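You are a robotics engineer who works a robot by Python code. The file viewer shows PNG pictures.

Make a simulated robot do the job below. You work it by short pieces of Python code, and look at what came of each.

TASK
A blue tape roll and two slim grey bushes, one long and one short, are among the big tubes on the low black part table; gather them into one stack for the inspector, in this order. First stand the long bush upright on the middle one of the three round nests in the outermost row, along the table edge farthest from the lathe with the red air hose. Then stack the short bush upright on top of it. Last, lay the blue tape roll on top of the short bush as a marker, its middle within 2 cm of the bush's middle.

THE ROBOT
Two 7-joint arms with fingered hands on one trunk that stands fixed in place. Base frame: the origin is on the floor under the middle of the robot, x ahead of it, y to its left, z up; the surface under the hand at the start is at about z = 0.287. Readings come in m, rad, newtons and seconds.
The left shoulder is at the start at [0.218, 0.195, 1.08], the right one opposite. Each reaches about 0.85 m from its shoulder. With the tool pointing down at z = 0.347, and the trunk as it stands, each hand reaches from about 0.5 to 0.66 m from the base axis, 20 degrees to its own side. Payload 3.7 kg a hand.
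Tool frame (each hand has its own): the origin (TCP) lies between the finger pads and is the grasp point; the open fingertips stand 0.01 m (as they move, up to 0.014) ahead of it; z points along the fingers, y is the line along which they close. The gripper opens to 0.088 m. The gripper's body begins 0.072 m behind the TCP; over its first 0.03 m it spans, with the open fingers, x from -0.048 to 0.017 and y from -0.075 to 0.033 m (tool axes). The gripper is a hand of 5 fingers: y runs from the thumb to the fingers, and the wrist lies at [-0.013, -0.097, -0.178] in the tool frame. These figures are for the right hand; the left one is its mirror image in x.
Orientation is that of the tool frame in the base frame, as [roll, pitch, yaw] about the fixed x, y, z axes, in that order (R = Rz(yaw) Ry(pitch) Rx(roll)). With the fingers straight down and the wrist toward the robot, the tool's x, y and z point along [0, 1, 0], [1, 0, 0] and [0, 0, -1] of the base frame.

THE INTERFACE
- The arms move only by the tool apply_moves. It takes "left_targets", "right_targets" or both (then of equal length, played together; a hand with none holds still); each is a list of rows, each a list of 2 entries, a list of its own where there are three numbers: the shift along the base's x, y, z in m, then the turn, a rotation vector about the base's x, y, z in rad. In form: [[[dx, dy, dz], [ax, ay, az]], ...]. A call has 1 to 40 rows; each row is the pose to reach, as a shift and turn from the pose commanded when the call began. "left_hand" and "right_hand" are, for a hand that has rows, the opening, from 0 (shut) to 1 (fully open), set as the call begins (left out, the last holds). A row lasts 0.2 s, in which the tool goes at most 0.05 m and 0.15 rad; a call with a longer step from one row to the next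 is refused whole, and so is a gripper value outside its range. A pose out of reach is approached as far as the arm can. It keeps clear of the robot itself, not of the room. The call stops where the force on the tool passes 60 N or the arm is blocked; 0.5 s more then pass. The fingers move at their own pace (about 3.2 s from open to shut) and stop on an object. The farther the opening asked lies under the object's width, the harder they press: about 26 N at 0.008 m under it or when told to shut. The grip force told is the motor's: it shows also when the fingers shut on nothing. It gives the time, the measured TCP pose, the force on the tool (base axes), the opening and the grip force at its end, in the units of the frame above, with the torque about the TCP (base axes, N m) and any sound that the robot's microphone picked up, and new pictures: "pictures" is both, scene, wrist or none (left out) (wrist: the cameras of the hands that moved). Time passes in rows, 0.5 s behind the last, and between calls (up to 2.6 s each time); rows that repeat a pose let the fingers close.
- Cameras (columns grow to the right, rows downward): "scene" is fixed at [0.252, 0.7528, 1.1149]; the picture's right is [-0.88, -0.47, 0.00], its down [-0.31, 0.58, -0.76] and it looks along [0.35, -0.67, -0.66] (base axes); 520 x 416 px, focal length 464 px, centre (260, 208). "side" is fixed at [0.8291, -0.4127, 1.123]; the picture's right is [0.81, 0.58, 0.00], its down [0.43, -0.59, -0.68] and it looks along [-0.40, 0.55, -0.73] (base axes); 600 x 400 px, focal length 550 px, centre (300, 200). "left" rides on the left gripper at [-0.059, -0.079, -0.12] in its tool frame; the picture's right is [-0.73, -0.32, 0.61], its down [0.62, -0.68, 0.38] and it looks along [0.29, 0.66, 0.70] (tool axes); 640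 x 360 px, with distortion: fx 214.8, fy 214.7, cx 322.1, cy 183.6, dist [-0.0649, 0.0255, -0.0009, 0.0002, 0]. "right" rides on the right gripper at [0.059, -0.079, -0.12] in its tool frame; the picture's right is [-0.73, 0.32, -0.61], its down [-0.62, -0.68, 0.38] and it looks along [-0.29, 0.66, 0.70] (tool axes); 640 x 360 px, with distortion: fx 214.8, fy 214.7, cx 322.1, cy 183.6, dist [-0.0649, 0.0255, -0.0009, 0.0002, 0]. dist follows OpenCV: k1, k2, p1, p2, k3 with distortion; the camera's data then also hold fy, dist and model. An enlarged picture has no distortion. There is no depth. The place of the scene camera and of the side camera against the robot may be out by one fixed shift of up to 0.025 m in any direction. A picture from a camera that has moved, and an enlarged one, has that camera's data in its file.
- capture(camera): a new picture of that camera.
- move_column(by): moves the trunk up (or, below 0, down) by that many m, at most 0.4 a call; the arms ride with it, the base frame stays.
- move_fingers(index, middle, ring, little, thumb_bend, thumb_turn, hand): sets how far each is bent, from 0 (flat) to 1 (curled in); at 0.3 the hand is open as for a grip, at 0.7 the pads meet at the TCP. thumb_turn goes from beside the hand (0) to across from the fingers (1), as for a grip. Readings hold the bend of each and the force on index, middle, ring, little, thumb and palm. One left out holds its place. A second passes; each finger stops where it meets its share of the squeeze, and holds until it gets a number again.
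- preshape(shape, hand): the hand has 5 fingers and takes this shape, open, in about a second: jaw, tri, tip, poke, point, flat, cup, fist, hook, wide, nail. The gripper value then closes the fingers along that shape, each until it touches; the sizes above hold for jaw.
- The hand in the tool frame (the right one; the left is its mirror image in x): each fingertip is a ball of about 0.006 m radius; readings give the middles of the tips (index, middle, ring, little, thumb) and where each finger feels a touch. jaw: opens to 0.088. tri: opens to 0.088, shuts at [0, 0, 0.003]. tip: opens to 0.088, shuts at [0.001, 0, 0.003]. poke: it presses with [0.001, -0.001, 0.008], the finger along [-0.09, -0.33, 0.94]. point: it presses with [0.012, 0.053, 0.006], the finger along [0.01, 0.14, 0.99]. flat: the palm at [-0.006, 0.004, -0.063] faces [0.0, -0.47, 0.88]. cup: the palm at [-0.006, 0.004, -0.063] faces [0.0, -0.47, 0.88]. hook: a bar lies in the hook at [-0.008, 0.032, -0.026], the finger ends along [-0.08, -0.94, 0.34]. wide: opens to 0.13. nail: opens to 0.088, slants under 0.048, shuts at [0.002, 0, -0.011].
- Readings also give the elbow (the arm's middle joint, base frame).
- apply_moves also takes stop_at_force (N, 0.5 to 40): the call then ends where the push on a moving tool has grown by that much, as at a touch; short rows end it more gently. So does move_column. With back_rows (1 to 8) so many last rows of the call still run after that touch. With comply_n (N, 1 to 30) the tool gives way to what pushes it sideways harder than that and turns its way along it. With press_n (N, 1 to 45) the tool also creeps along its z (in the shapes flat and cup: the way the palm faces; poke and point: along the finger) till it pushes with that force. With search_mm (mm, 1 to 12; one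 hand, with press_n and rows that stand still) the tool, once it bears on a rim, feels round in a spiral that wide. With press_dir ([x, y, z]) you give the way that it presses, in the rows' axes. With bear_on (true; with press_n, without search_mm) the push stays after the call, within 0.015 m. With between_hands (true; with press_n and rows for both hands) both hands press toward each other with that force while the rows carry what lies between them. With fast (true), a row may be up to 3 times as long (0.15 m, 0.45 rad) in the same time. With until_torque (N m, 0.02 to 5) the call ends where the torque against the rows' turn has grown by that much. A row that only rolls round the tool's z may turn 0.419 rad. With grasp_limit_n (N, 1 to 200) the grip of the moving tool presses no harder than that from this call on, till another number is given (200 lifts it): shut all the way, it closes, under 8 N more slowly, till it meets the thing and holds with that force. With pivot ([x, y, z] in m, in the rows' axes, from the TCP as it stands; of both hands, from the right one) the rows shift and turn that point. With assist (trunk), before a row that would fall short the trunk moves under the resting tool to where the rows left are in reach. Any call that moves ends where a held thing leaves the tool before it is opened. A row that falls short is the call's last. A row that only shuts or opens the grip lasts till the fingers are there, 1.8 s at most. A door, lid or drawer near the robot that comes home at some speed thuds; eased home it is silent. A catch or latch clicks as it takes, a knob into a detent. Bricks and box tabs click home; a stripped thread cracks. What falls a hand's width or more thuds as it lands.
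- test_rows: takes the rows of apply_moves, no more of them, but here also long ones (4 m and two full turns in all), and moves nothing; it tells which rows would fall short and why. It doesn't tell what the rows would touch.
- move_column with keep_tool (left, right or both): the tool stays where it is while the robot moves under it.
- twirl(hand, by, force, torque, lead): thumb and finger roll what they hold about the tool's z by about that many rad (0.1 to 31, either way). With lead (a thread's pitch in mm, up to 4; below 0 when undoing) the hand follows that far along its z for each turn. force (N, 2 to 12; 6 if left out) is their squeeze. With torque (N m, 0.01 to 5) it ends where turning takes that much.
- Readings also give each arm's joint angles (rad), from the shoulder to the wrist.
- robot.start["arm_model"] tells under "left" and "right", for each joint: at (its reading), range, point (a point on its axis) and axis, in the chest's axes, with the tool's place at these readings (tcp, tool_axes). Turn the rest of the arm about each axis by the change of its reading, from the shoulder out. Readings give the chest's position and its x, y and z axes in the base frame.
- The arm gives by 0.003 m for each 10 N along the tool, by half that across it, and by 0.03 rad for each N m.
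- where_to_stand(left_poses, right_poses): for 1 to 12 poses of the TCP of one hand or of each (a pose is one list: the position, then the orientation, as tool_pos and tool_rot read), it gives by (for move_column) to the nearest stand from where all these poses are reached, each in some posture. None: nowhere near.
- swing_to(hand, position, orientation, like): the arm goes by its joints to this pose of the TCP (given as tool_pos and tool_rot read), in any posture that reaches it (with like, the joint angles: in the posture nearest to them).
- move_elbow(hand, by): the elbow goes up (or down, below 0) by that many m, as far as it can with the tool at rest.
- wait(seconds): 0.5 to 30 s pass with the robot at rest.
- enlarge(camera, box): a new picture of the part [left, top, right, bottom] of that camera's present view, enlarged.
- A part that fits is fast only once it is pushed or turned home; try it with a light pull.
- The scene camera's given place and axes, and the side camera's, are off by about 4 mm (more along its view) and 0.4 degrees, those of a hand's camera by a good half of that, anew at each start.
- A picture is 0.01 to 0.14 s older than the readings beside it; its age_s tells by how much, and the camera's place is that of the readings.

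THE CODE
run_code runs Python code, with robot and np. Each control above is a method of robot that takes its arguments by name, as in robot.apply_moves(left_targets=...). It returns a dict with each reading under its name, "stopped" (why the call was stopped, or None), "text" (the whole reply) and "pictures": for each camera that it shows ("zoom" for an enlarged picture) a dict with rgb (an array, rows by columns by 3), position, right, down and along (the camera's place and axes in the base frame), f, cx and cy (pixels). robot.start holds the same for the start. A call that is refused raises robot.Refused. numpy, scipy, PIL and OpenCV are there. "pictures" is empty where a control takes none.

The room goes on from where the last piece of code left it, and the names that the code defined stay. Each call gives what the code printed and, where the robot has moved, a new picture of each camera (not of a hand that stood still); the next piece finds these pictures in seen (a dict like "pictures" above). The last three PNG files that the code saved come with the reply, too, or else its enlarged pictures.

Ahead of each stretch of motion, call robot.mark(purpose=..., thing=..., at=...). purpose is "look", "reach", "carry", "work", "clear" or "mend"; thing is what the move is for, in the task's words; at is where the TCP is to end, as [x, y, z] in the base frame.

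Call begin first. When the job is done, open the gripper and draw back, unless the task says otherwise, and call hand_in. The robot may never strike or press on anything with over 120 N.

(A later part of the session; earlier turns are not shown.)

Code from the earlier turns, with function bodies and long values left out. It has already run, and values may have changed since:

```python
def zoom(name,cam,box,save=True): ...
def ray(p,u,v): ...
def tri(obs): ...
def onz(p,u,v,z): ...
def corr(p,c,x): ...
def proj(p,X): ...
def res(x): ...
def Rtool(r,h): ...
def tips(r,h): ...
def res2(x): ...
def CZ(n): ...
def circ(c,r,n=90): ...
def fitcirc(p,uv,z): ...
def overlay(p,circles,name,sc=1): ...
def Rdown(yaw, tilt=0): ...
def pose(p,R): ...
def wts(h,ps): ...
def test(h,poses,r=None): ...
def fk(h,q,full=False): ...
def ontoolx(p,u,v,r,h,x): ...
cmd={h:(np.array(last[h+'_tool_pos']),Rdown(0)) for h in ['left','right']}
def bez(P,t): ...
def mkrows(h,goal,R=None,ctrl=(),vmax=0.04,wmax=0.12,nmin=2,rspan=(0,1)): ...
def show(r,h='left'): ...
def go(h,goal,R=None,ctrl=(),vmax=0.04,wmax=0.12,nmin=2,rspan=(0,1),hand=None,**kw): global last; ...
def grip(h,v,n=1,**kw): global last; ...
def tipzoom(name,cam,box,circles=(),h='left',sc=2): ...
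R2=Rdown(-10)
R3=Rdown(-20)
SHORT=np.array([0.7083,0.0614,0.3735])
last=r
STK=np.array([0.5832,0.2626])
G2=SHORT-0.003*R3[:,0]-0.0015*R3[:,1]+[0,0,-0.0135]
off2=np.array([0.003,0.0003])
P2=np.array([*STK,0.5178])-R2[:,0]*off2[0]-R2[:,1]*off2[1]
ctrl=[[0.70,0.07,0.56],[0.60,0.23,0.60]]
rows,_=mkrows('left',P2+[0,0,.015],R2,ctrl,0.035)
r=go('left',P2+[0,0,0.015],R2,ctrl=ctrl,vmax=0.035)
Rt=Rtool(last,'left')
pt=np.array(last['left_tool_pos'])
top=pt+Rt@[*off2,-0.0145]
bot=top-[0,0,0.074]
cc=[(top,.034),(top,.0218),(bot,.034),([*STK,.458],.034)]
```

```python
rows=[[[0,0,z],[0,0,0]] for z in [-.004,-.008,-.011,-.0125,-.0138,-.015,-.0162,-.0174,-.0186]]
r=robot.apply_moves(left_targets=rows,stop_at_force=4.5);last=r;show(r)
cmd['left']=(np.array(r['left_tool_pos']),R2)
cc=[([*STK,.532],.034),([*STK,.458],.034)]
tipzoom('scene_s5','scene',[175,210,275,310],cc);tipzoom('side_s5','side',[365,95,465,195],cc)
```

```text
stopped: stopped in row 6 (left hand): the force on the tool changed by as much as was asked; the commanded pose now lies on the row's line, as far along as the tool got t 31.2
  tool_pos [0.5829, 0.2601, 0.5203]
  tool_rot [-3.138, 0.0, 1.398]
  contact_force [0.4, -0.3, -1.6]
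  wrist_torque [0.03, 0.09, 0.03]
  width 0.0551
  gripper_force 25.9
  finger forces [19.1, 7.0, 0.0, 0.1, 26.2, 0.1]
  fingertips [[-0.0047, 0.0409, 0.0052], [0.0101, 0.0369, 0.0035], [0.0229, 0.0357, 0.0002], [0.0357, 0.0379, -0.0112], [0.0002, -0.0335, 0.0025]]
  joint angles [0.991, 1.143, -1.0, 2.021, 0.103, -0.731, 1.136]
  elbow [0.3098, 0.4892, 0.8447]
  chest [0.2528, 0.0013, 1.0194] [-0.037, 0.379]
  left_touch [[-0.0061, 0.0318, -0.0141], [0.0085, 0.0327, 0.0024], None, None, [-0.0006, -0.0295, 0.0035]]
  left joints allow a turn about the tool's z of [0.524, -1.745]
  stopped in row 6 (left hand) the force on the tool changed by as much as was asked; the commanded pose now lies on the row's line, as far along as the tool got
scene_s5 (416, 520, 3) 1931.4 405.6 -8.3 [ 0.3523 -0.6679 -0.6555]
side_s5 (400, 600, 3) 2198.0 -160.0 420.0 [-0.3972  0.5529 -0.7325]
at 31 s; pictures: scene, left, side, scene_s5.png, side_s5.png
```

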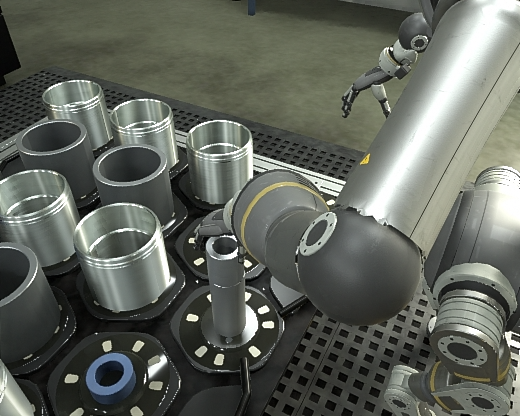

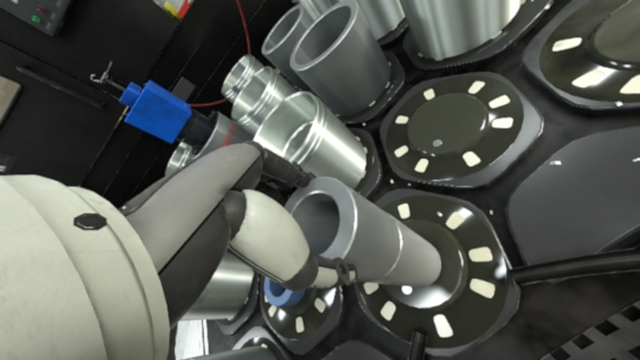

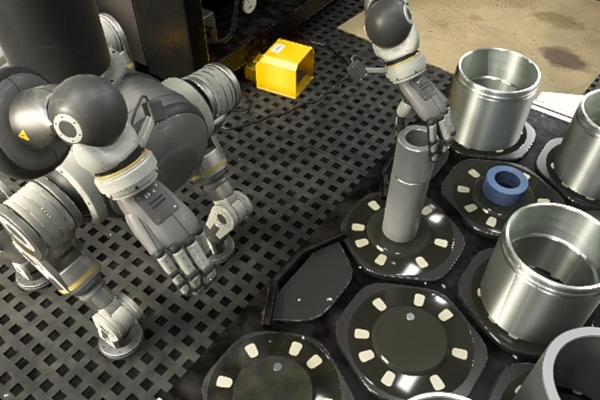

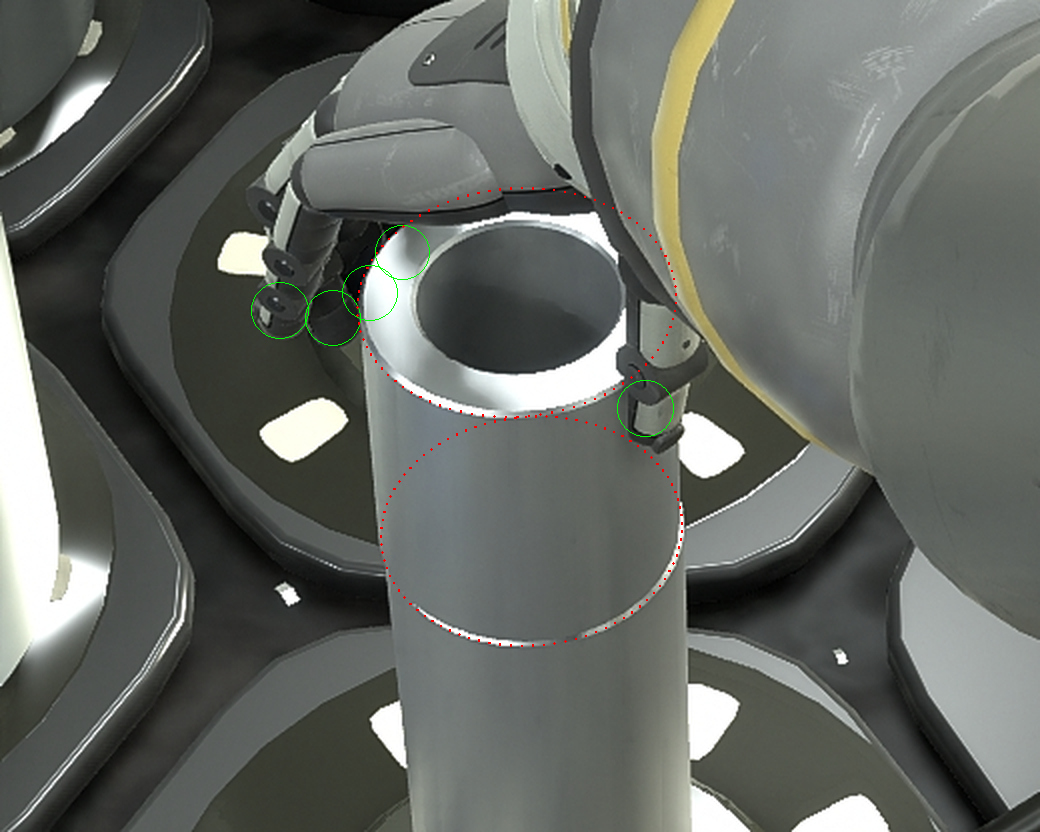

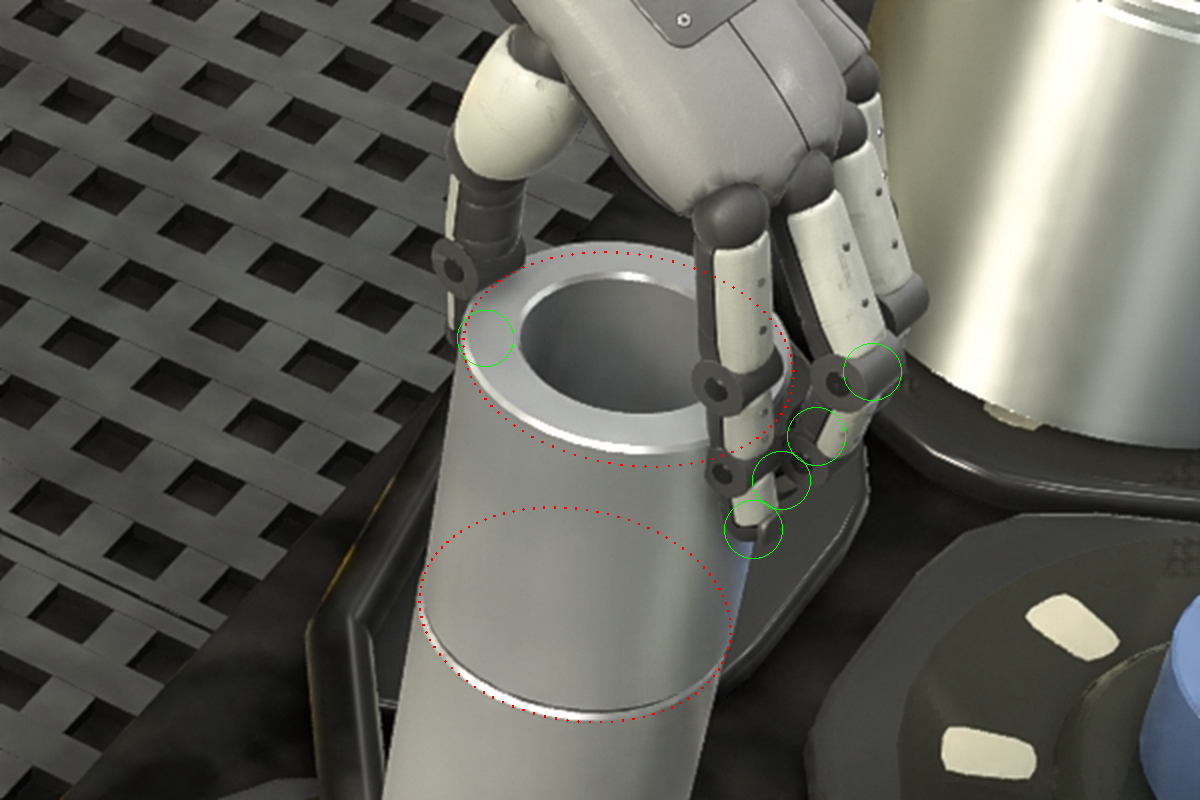

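```python
R4=Rdown(33)
TAPE=np.array([0.7084,0.4812,0.3338])
G3=TAPE-0.0345*R4[:,1]-0.001*R4[:,0]+[0,0,-0.014]
p0,_=cmd['left']
for dz in [0,-.003,-.006]:
    print(dz,test('left',[(p0+[0,0,.045],R2),(G3+[0,0,.12],R4),(G3+[0,0,dz],R4)]).split('\n')[0])
robot.mark(purpose='clear',thing='short bush',at=(p0+[0,0,.045]).tolist())
r=grip('left',1.0)
if r['left_width']>0.08 and max(r['left_finger forces'])<1:
    r=go('left',p0+[0,0,0.045],R2,vmax=0.02)
    robot.mark(purpose='reach',thing='blue tape roll',at=G3.tolist())
    r=go('left',G3+[0,0,0.125],R4,ctrl=[p0+[0.02,0.04,0.075],[G3[0],G3[1],0.59]],vmax=0.04,wmax=0.12)
```

```text
0 every row is in reach
-0.003 left hand would fall short: row 3 (row 3: the arm is stretched; short by 0.004 m and 0.0 rad; no clear posture reaches the last pose from here; with assist the robot looks for a place from which the rows are in reach)
-0.006 left hand would fall short: row 3 (row 3: the arm is stretched; short by 0.007 m and 0.0 rad; no clear posture reaches the last pose from here; with assist the robot looks for a place from which the rows are in reach)
stopped: None t 33.0
  tool_pos [0.5829, 0.2601, 0.5202]
  tool_rot [3.141, 0.0, 1.396]
  contact_force [-0.1, 0.3, 0.9]
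  wrist_torque [0.01, 0.03, 0.03]
  width 0.0865
  gripper_force 0.1
  finger forces [0.1, 0.0, 0.0, 0.0, 0.0, 0.0]
  fingertips [[-0.0046, 0.0492, 0.0022], [0.0094, 0.0504, 0.004], [0.0231, 0.0496, 0.0012], [0.0352, 0.0485, -0.0167], [0.0, -0.0514, 0.0011]]
  joint angles [0.988, 1.143, -0.998, 2.021, 0.096, -0.728, 1.138]
  elbow [0.3098, 0.4892, 0.8447]
  chest [0.2526, 0.0012, 1.0195] [-0.037, 0.379]
  left_mean force [-0.01, 0.0, -0.48]
  right_mean force [-0.05, -0.09, -0.04]
  left joints allow a turn about the tool's z of [0.524, -1.745]
4 rows
stopped: None t 34.2
  tool_pos [0.5817, 0.2615, 0.5652]
  tool_rot [3.141, 0.0, 1.396]
  contact_force [-0.6, 0.6, -0.4]
  wrist_torque [-0.01, 0.0, 0.01]
  width 0.0865
  gripper_force 0.2
  finger forces [0.0, 0.0, 0.0, 0.1, 0.1, 0.1]
  fingertips [[-0.0046, 0.0492, 0.0022], [0.0094, 0.0504, 0.004], [0.0231, 0.0496, 0.0012], [0.0352, 0.0485, -0.0167], [0.0, -0.0514, 0.0011]]
  joint angles [1.014, 1.23, -0.965, 2.154, 0.185, -0.798, 1.122]
  elbow [0.3093, 0.4983, 0.8757]
  chest [0.2525, 0.0012, 1.0195] [-0.037, 0.379]
  left joints allow a turn about the tool's z of [0.524, -2.094]
12 rows
stopped: None t 37.0
  tool_pos [0.6801, 0.4596, 0.4456]
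  tool_rot [-3.141, 0.003, 2.148]
  contact_force [0.0, -0.5, 0.2]
  wrist_torque [-0.02, 0.0, 0.0]
  width 0.0865
  gripper_force 0.1
  finger forces [0.0, 0.0, 0.0, 0.0, 0.0, 0.0]
  fingertips [[-0.0046, 0.0492, 0.0022], [0.0094, 0.0504, 0.004], [0.0231, 0.0496, 0.0012], [0.037, 0.0478, -0.0162], [0.0, -0.0514, 0.0011]]
  joint angles [1.115, 0.946, -0.859, 1.283, 0.257, -0.663, 1.365]
  elbow [0.3441, 0.4531, 0.808]
  chest [0.2524, 0.0012, 1.0198] [-0.037, 0.379]
  left joints allow a turn about the tool's z of [0.524, -1.745]
at 37 s; pictures: scene, left, side
```

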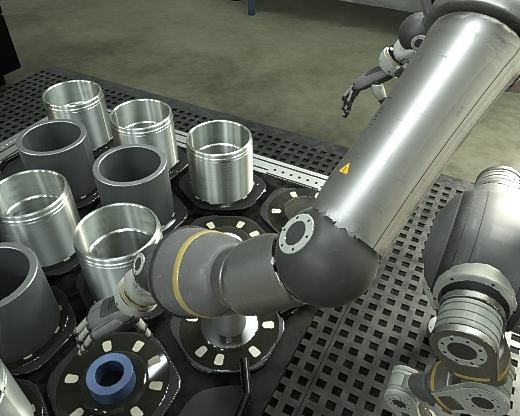

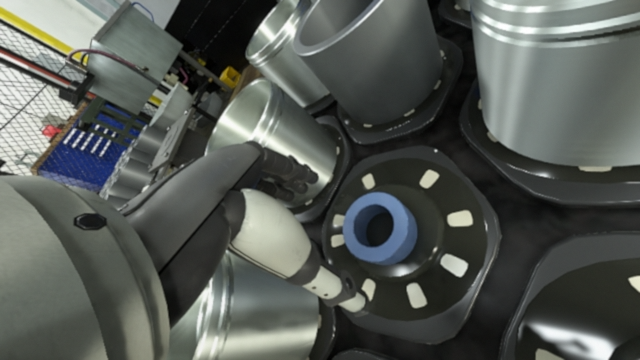

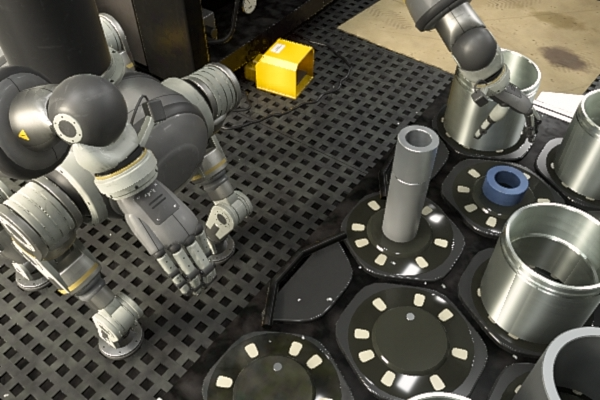

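```python
for yaw in [33,40,47]:
    R=Rdown(yaw);G=TAPE-0.0345*R[:,1]-0.001*R[:,0]
    print(yaw,test('left',[(G+[0,0,.05],R),(G+[0,0,-.025],R)]).split('\n')[0][:110])
r=robot.preshape(shape='tri',hand='left');last=r;show(r);print(r['left_bend'])
cc=[(TAPE,.0424),(TAPE,.026),([*TAPE[:2],.2995],.0424)]
tipzoom('left_t1','left',[250,140,470,320],cc)
tipzoom('side_t1','side',[380,40,580,240],cc+[([*STK,.5335],.034)])
```

```text
33 left hand would fall short: row 2 (row 2: the arm is stretched; short by 0.014 m and 0.0 rad; no clear posture
40 left hand would fall short: row 2 (row 2: the arm is stretched; short by 0.013 m and 0.0 rad; no clear posture
47 left hand would fall short: row 2 (row 2: the arm is stretched; short by 0.015 m and 0.0 rad; no clear posture
stopped: None t 37.9
  tool_pos [0.6801, 0.4594, 0.4456]
  tool_rot [3.141, 0.003, 2.146]
  contact_force [-0.7, 0.5, 0.3]
  wrist_torque [-0.04, 0.02, -0.01]
  width 0.0861
  gripper_force 0.0
  finger forces [0.0, 0.0, 0.0, 0.0, 0.1, 0.1]
  fingertips [[-0.0072, 0.0494, 0.002], [0.0065, 0.0492, 0.0048], [0.0209, -0.0058, -0.0432], [0.0312, -0.0072, -0.0475], [0.0, -0.0514, 0.0011]]
  joint angles [1.115, 0.946, -0.859, 1.283, 0.257, -0.663, 1.365]
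  elbow [0.3441, 0.4531, 0.808]
  chest [0.2524, 0.0012, 1.0198] [-0.037, 0.379]
[0.31, 0.3, 0.93, 0.92, 0.3, 0.97]
left_t1 (358, 640, 3) 411.6 243.6 85.7 [ 0.3955  0.5981 -0.697 ]
side_t1 (400, 600, 3) 1099.0 0.0 320.0 [-0.3972  0.5529 -0.7325]
at 38 s; pictures: scene, side, left_t1.png, side_t1.png
```

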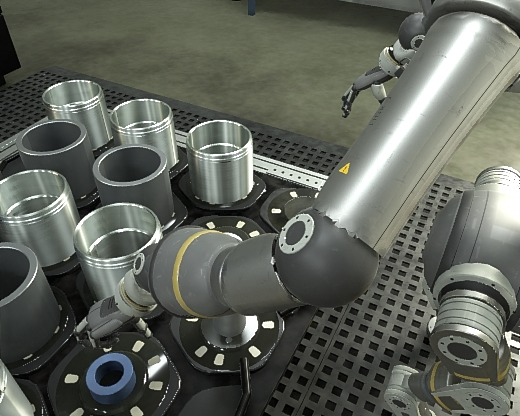

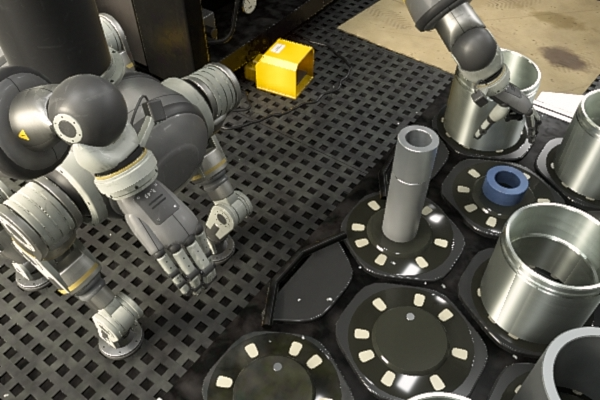

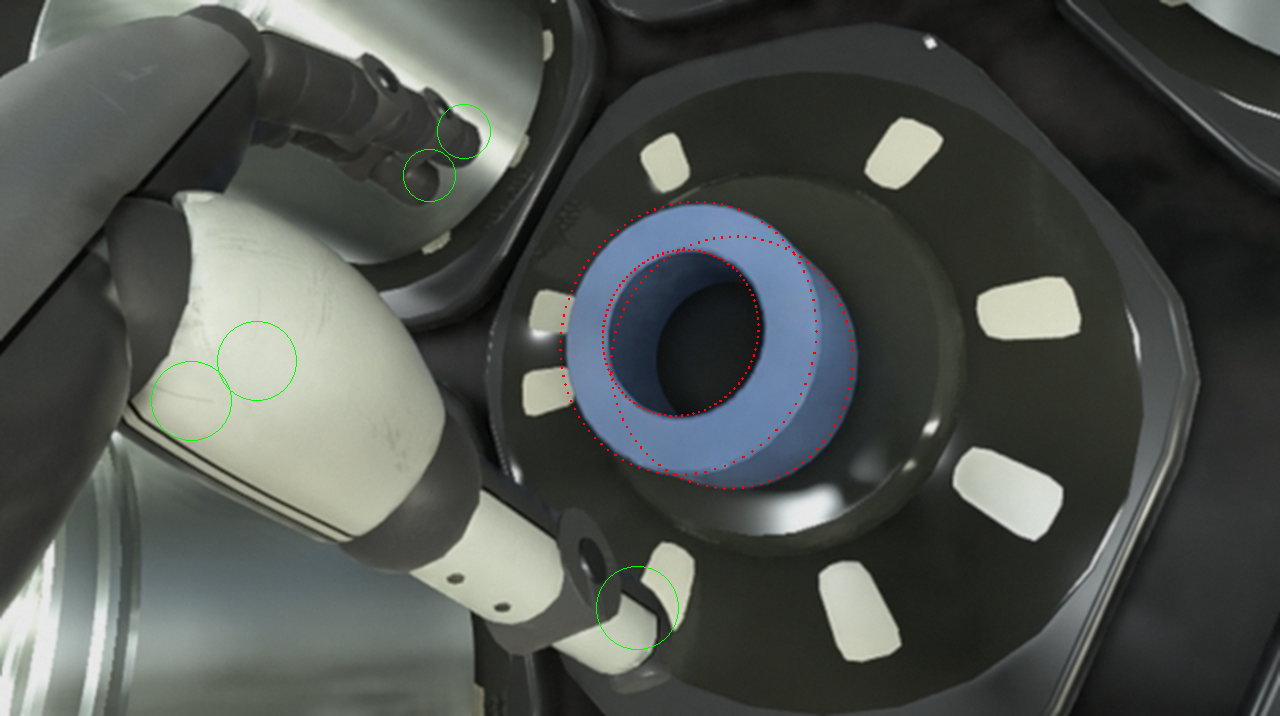

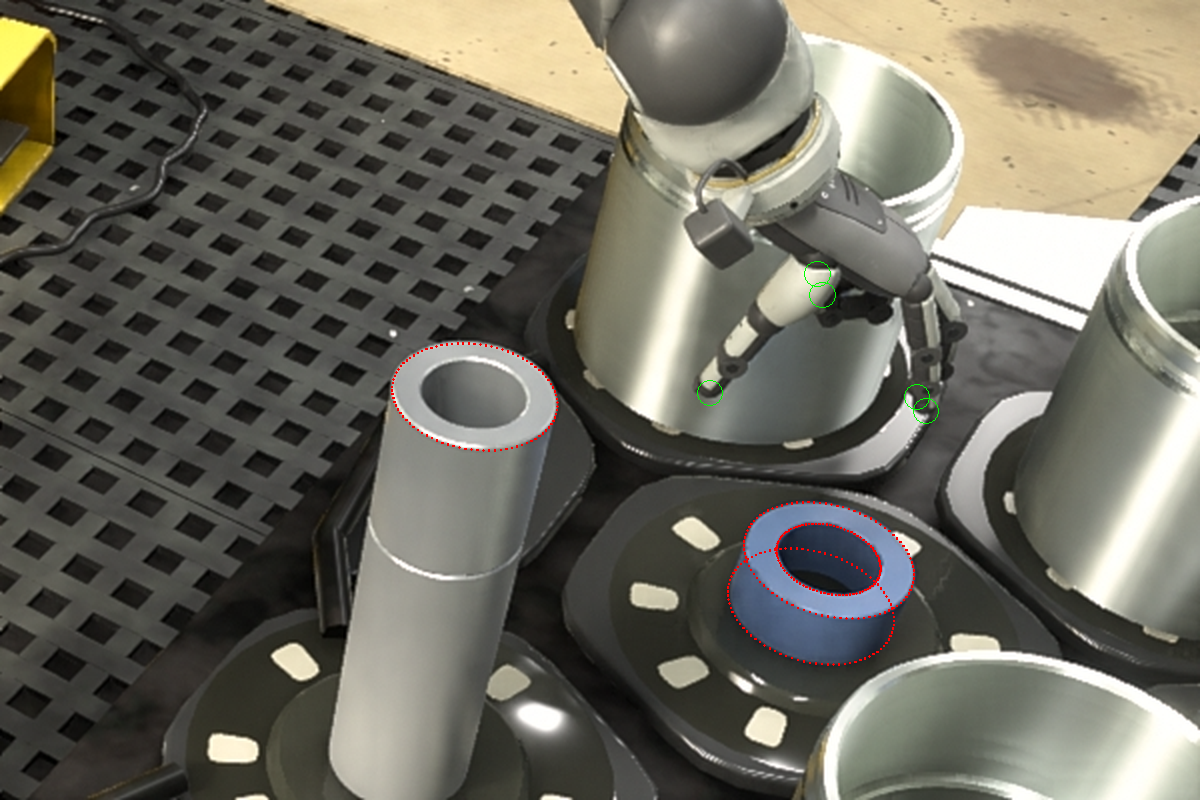

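```python
R4=Rdown(36)
G3=TAPE-0.035*R4[:,1]+[0,0,-0.0115]
r=go('left',G3,R4,ctrl=[G3+[0,0,.08]],vmax=0.022,hand=0.48)
tipzoom('left_t2','left',[230,110,450,310],cc)
tipzoom('side_t2','side',[380,60,580,240],cc+[([*STK,.5335],.034)])
```

```text
9 rows
stopped: None t 40.0
  tool_pos [0.6788, 0.4607, 0.3212]
  tool_rot [-3.14, 0.001, 2.195]
  contact_force [-0.1, -0.7, -1.0]
  wrist_torque [-0.01, 0.02, 0.02]
  width 0.0426
  gripper_force 0.1
  finger forces [0.0, 0.0, 0.1, 0.1, 0.0, 0.0]
  fingertips [[-0.0071, 0.0264, 0.0025], [0.0067, 0.0274, 0.0032], [0.0211, -0.0057, -0.0457], [0.0297, -0.0076, -0.0519], [-0.0003, -0.0287, 0.0028]]
  joint angles [1.3, 0.468, -0.845, 0.325, 0.072, -0.192, 1.33]
  elbow [0.4242, 0.3249, 0.7397]
  chest [0.2527, 0.001, 1.0197] [-0.037, 0.379]
  left joints allow a turn about the tool's z of [0.0, -0.349]
left_t2 (358, 640, 3) 372.6 287.3 130.8 [ 0.364   0.6185 -0.6964]
side_t2 (400, 600, 3) 1221.1 -66.7 311.1 [-0.3972  0.5529 -0.7325]
at 40 s; pictures: scene, left, side, left_t2.png, side_t2.png
```

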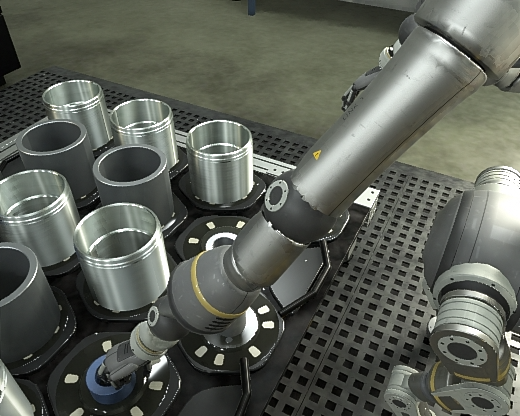

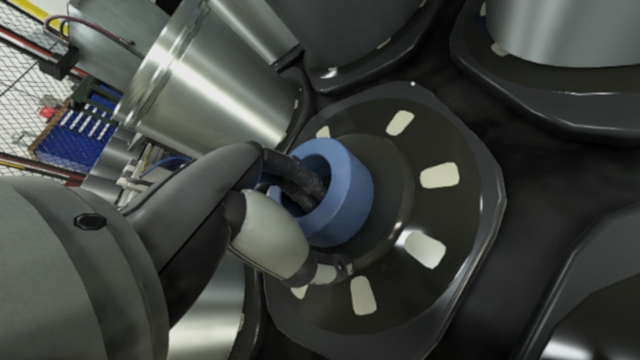

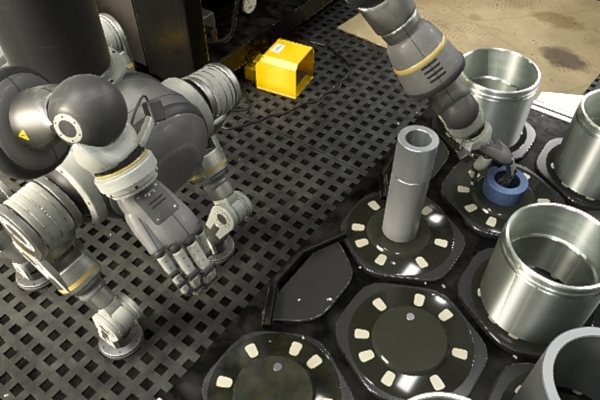

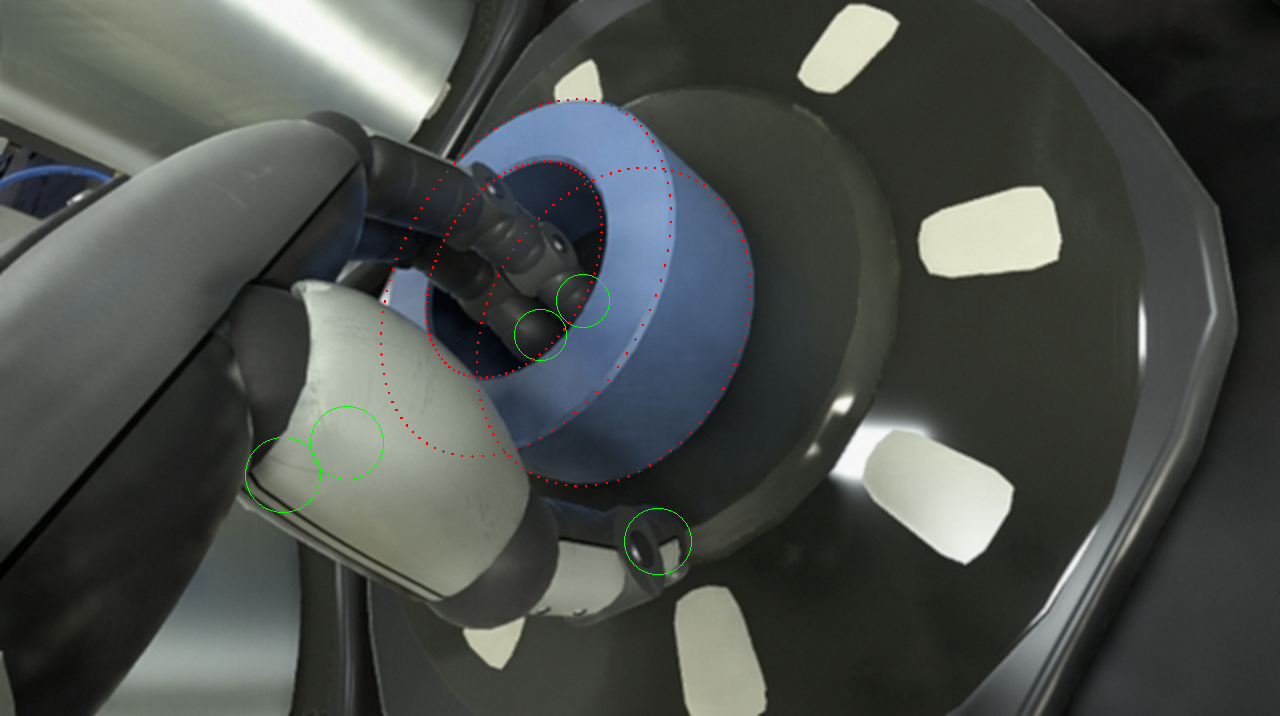

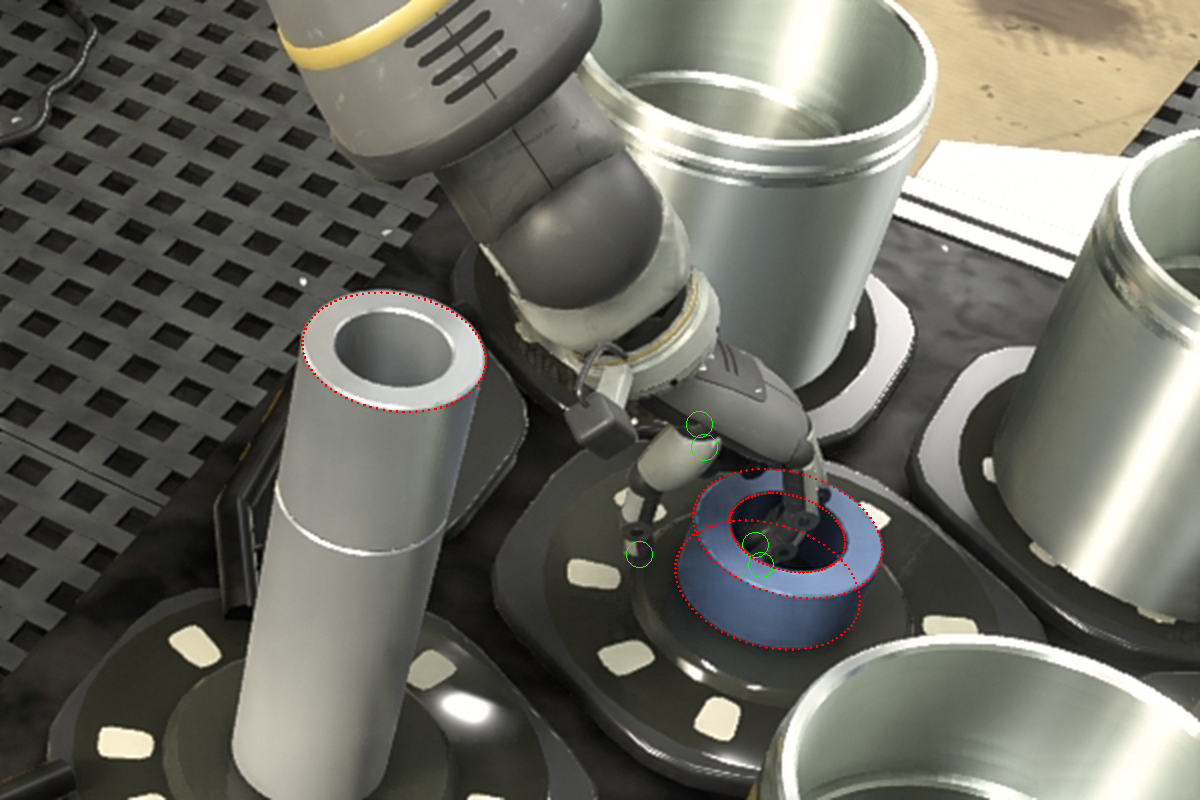

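```python
r=grip('left',0.0,grasp_limit_n=18)
r5=last
if r['left_finger forces'][4]>8 and r['left_width']>0.005:
    robot.mark(purpose='carry',thing='blue tape roll',at=[STK[0]-.034,STK[1]-.012,0.556])
    r=go('left',G3+[0,0,0.07],R4,vmax=0.02)
    Rt=Rtool(last,'left');pt=np.array(last['left_tool_pos'])
    top=pt+Rt@[0,.035,-0.0126];bot=top-[0,0,0.0343]
    cc=[(top,.0424),(top,.026),(bot,.0424)]
tipzoom('left_t3','left',[230,110,450,310],cc)
tipzoom('side_t3','side',[460,110,570,220],cc)
tipzoom('scene_t3','scene',[50,310,160,410],cc)
```

```text
stopped: None t 42.1
  tool_pos [0.6786, 0.4612, 0.3217]
  tool_rot [-3.14, -0.001, 2.195]
  contact_force [1.0, -0.1, 0.3]
  wrist_torque [0.01, 0.02, 0.0]
  width 0.0112
  gripper_force 18.1
  finger forces [9.1, 8.7, 0.0, 0.1, 16.4, 0.0]
  fingertips [[-0.0079, 0.0093, 0.0034], [0.0073, 0.0115, 0.0035], [0.0211, -0.0059, -0.0501], [0.0302, -0.0066, -0.0565], [-0.0003, -0.0131, 0.0023]]
  joint angles [1.297, 0.471, -0.841, 0.332, 0.066, -0.197, 1.333]
  elbow [0.418, 0.3265, 0.7374]
  chest [0.2525, 0.0012, 1.0198] [-0.037, 0.379]
  left_mean force [0.0, 0.0, 0.06]
  left_touch [[-0.0078, 0.0071, 0.0029], [0.0086, 0.0076, 0.0028], None, None, [-0.0003, -0.01, 0.0014]]
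  right_mean force [-0.05, -0.1, -0.14]
  left joints allow a turn about the tool's z of [0.0, -0.349]
6 rows
stopped: None t 43.7
  tool_pos [0.6789, 0.4613, 0.3907]
  tool_rot [-3.14, -0.001, 2.195]
  contact_force [0.4, 0.4, -0.6]
  wrist_torque [0.03, 0.02, 0.02]
  width 0.0111
  gripper_force 18.3
  finger forces [9.0, 8.6, 0.0, 0.0, 16.5, 0.0]
  fingertips [[-0.0079, 0.0093, 0.0034], [0.0071, 0.0121, 0.0027], [0.0214, -0.0052, -0.0553], [0.0309, -0.0048, -0.0592], [-0.0003, -0.0131, 0.0023]]
  joint angles [1.134, 0.784, -0.841, 1.025, 0.168, -0.569, 1.381]
  elbow [0.3592, 0.414, 0.7704]
  chest [0.2526, 0.0012, 1.0196] [-0.037, 0.379]
  left_touch [[-0.0079, 0.0068, 0.003], [0.0091, 0.0083, 0.0025], None, None, [0.0002, -0.0082, 0.0024]]
  left joints allow a turn about the tool's z of [1.047, -1.222]
left_t3 (358, 640, 3) 372.6 287.3 130.8 [ 0.361   0.6195 -0.6971]
side_t3 (400, 600, 3) 1998.2 -481.8 327.3 [-0.3972  0.5529 -0.7325]
scene_t3 (416, 520, 3) 1931.4 904.8 -424.3 [ 0.3523 -0.6679 -0.6555]
at 44 s; pictures: scene, left, side, left_t3.png, side_t3.png, scene_t3.png
```

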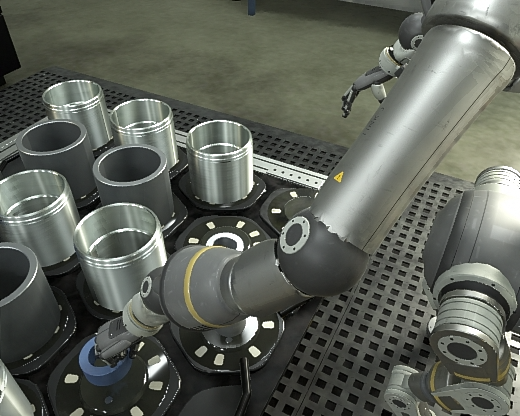

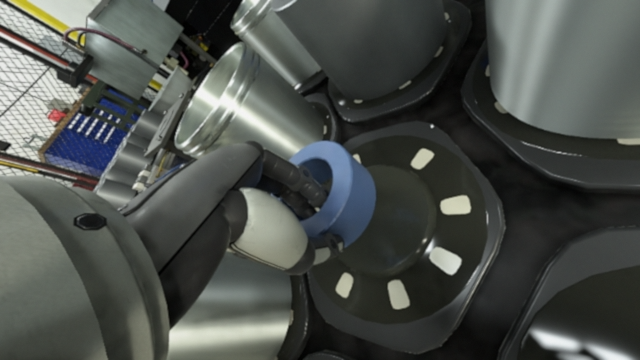

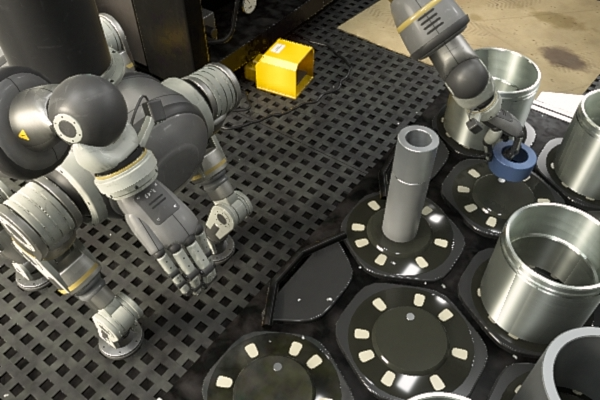

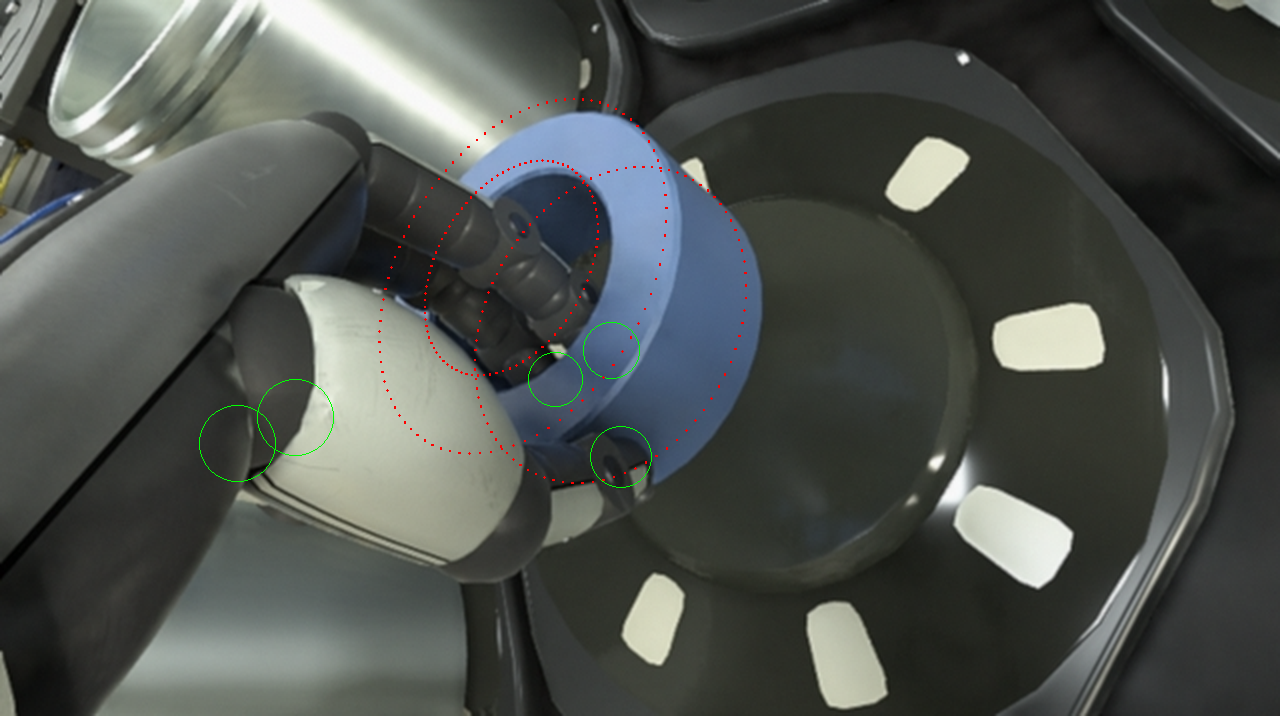

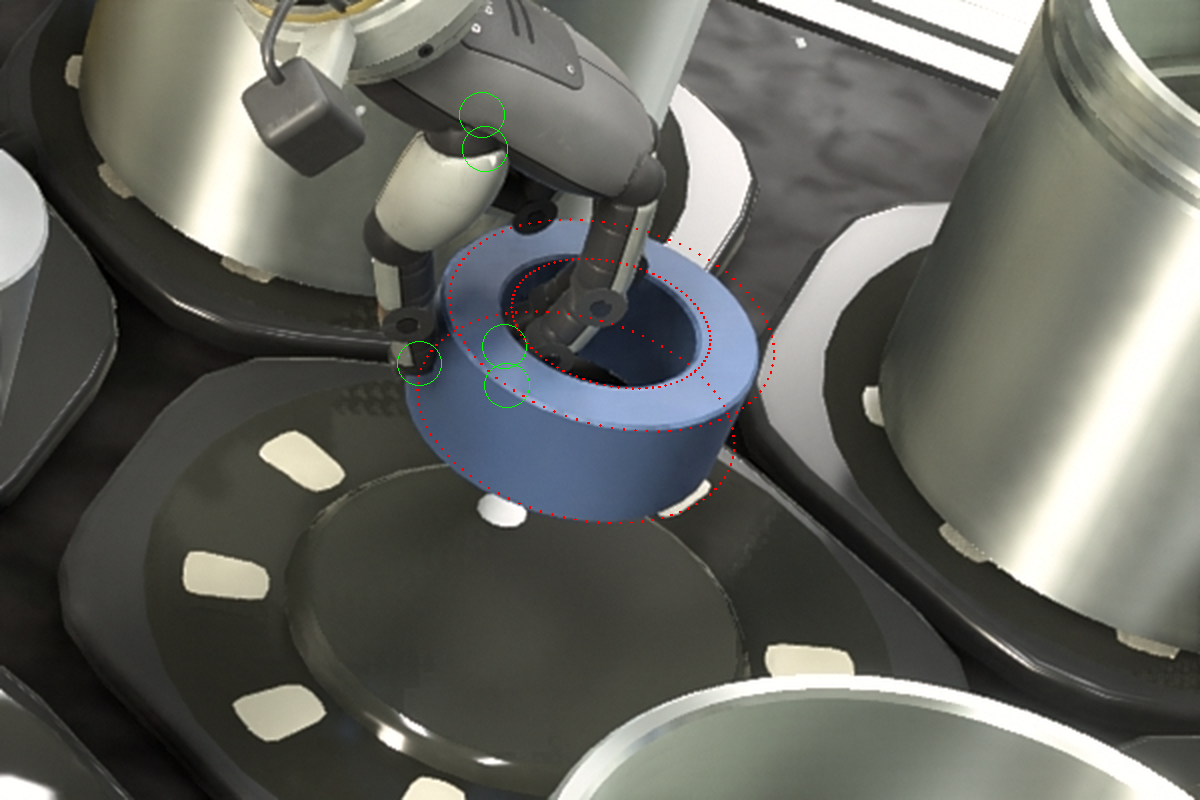

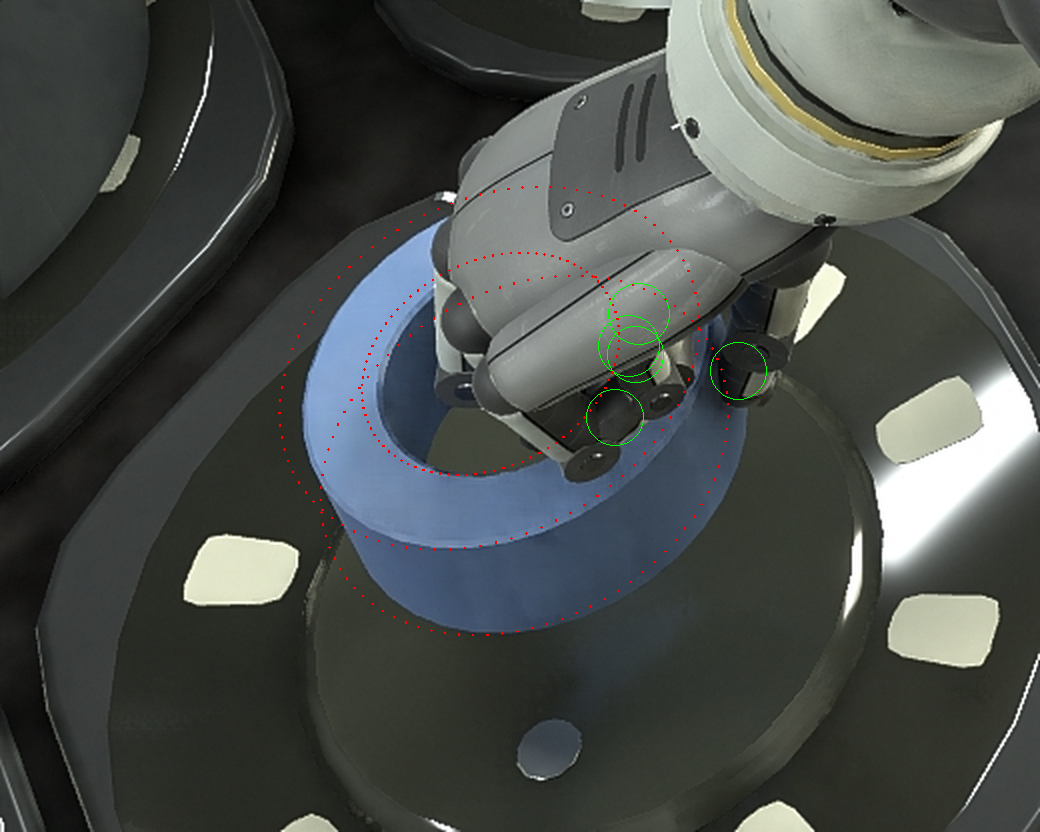

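```python
off3=np.array([0.0,0.0315]);R5=Rdown(20)
P3=np.array([*STK,0.5557])-R5[:,0]*off3[0]-R5[:,1]*off3[1]
ctrl=[[0.675,0.455,0.62],[0.57,0.285,0.64]]
rows,_=mkrows('left',P3+[0,0,.015],R5,ctrl,0.038)
for a,b in rows:
    q=cmd['left'][0]+a;print(q.round(3),round(np.linalg.norm(q[:2]-STK)-.034-.045,3),round(q[2]-P3[2],3))
t=robot.test_rows(left_targets=rows)['text'];print(t)
if t.startswith('every row'):
    r=go('left',P3+[0,0,0.015],R5,ctrl=ctrl,vmax=0.038)
    Rt=Rtool(last,'left');pt=np.array(last['left_tool_pos'])
    top=pt+Rt@[*off3,-0.0122];bot=top-[0,0,0.0343];print(top)
    cc=[(top,.0424),(top,.026),(bot,.0424),([*STK,.5335],.034)]
    tipzoom('left_t4','left',[230,110,450,310],cc);tipzoom('scene_t4','scene',[170,180,280,290],cc);tipzoom('side_t4','side',[370,75,480,185],cc)
```

```text
[0.68  0.46  0.397] 0.141 -0.159
[0.68  0.46  0.409] 0.141 -0.147
[0.678 0.458 0.428] 0.139 -0.128
[0.676 0.455 0.453] 0.134 -0.103
[0.672 0.448 0.481] 0.127 -0.075
[0.665 0.437 0.511] 0.114 -0.045
[0.655 0.422 0.541] 0.095 -0.015
[0.642 0.401 0.567] 0.071 0.012
[0.626 0.375 0.588] 0.042 0.032
[0.609 0.347 0.601] 0.01 0.045
[0.593 0.32  0.606] -0.021 0.05
[0.578 0.294 0.603] -0.047 0.048
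[0.566 0.274 0.595] -0.058 0.039
[0.558 0.261 0.584] -0.054 0.028
[0.555 0.254 0.574] -0.049 0.019
[0.554 0.252 0.571] -0.048 0.015
every row is in reach
left fingertips at the last pose, as now bent (base frame): [[0.565, 0.247, 0.567], [0.561, 0.263, 0.567], [0.541, 0.27, 0.625], [0.538, 0.279, 0.629], [0.541, 0.247, 0.568]]
16 rows
stopped: None t 47.3
  tool_pos [0.5524, 0.2508, 0.5698]
  tool_rot [-3.138, -0.003, 1.921]
  contact_force [-0.2, -0.2, -1.0]
  wrist_torque [-0.02, 0.01, 0.01]
  width 0.0112
  gripper_force 18.4
  finger forces [9.4, 8.8, 0.1, 0.0, 17.1, 0.1]
  fingertips [[-0.0077, 0.0103, 0.0032], [0.0071, 0.0121, 0.0027], [0.0208, -0.0043, -0.0548], [0.0309, -0.0048, -0.0592], [-0.0003, -0.0131, 0.0023]]
  joint angles [0.909, 1.091, -0.918, 2.278, -0.002, -1.318, 1.564]
  elbow [0.2975, 0.4787, 0.8316]
  chest [0.2524, 0.0012, 1.0199] [-0.037, 0.379]
  left_touch [[-0.0078, 0.0062, 0.0029], [0.0089, 0.0096, 0.0033], None, None, [0.0008, -0.0083, 0.0027]]
  left joints allow a turn about the tool's z of [1.047, -0.873]
[0.58204146 0.26158822 0.5818867 ]
left_t4 (358, 640, 3) 372.6 287.3 130.8 [ 0.5148  0.4982 -0.6978]
scene_t4 (416, 520, 3) 1755.8 392.4 105.9 [ 0.3523 -0.6679 -0.6555]
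side_t4 (400, 600, 3) 1998.2 -154.5 454.5 [-0.3972  0.5529 -0.7325]
at 47 s; pictures: scene, left, side, left_t4.png, scene_t4.png, side_t4.png
```

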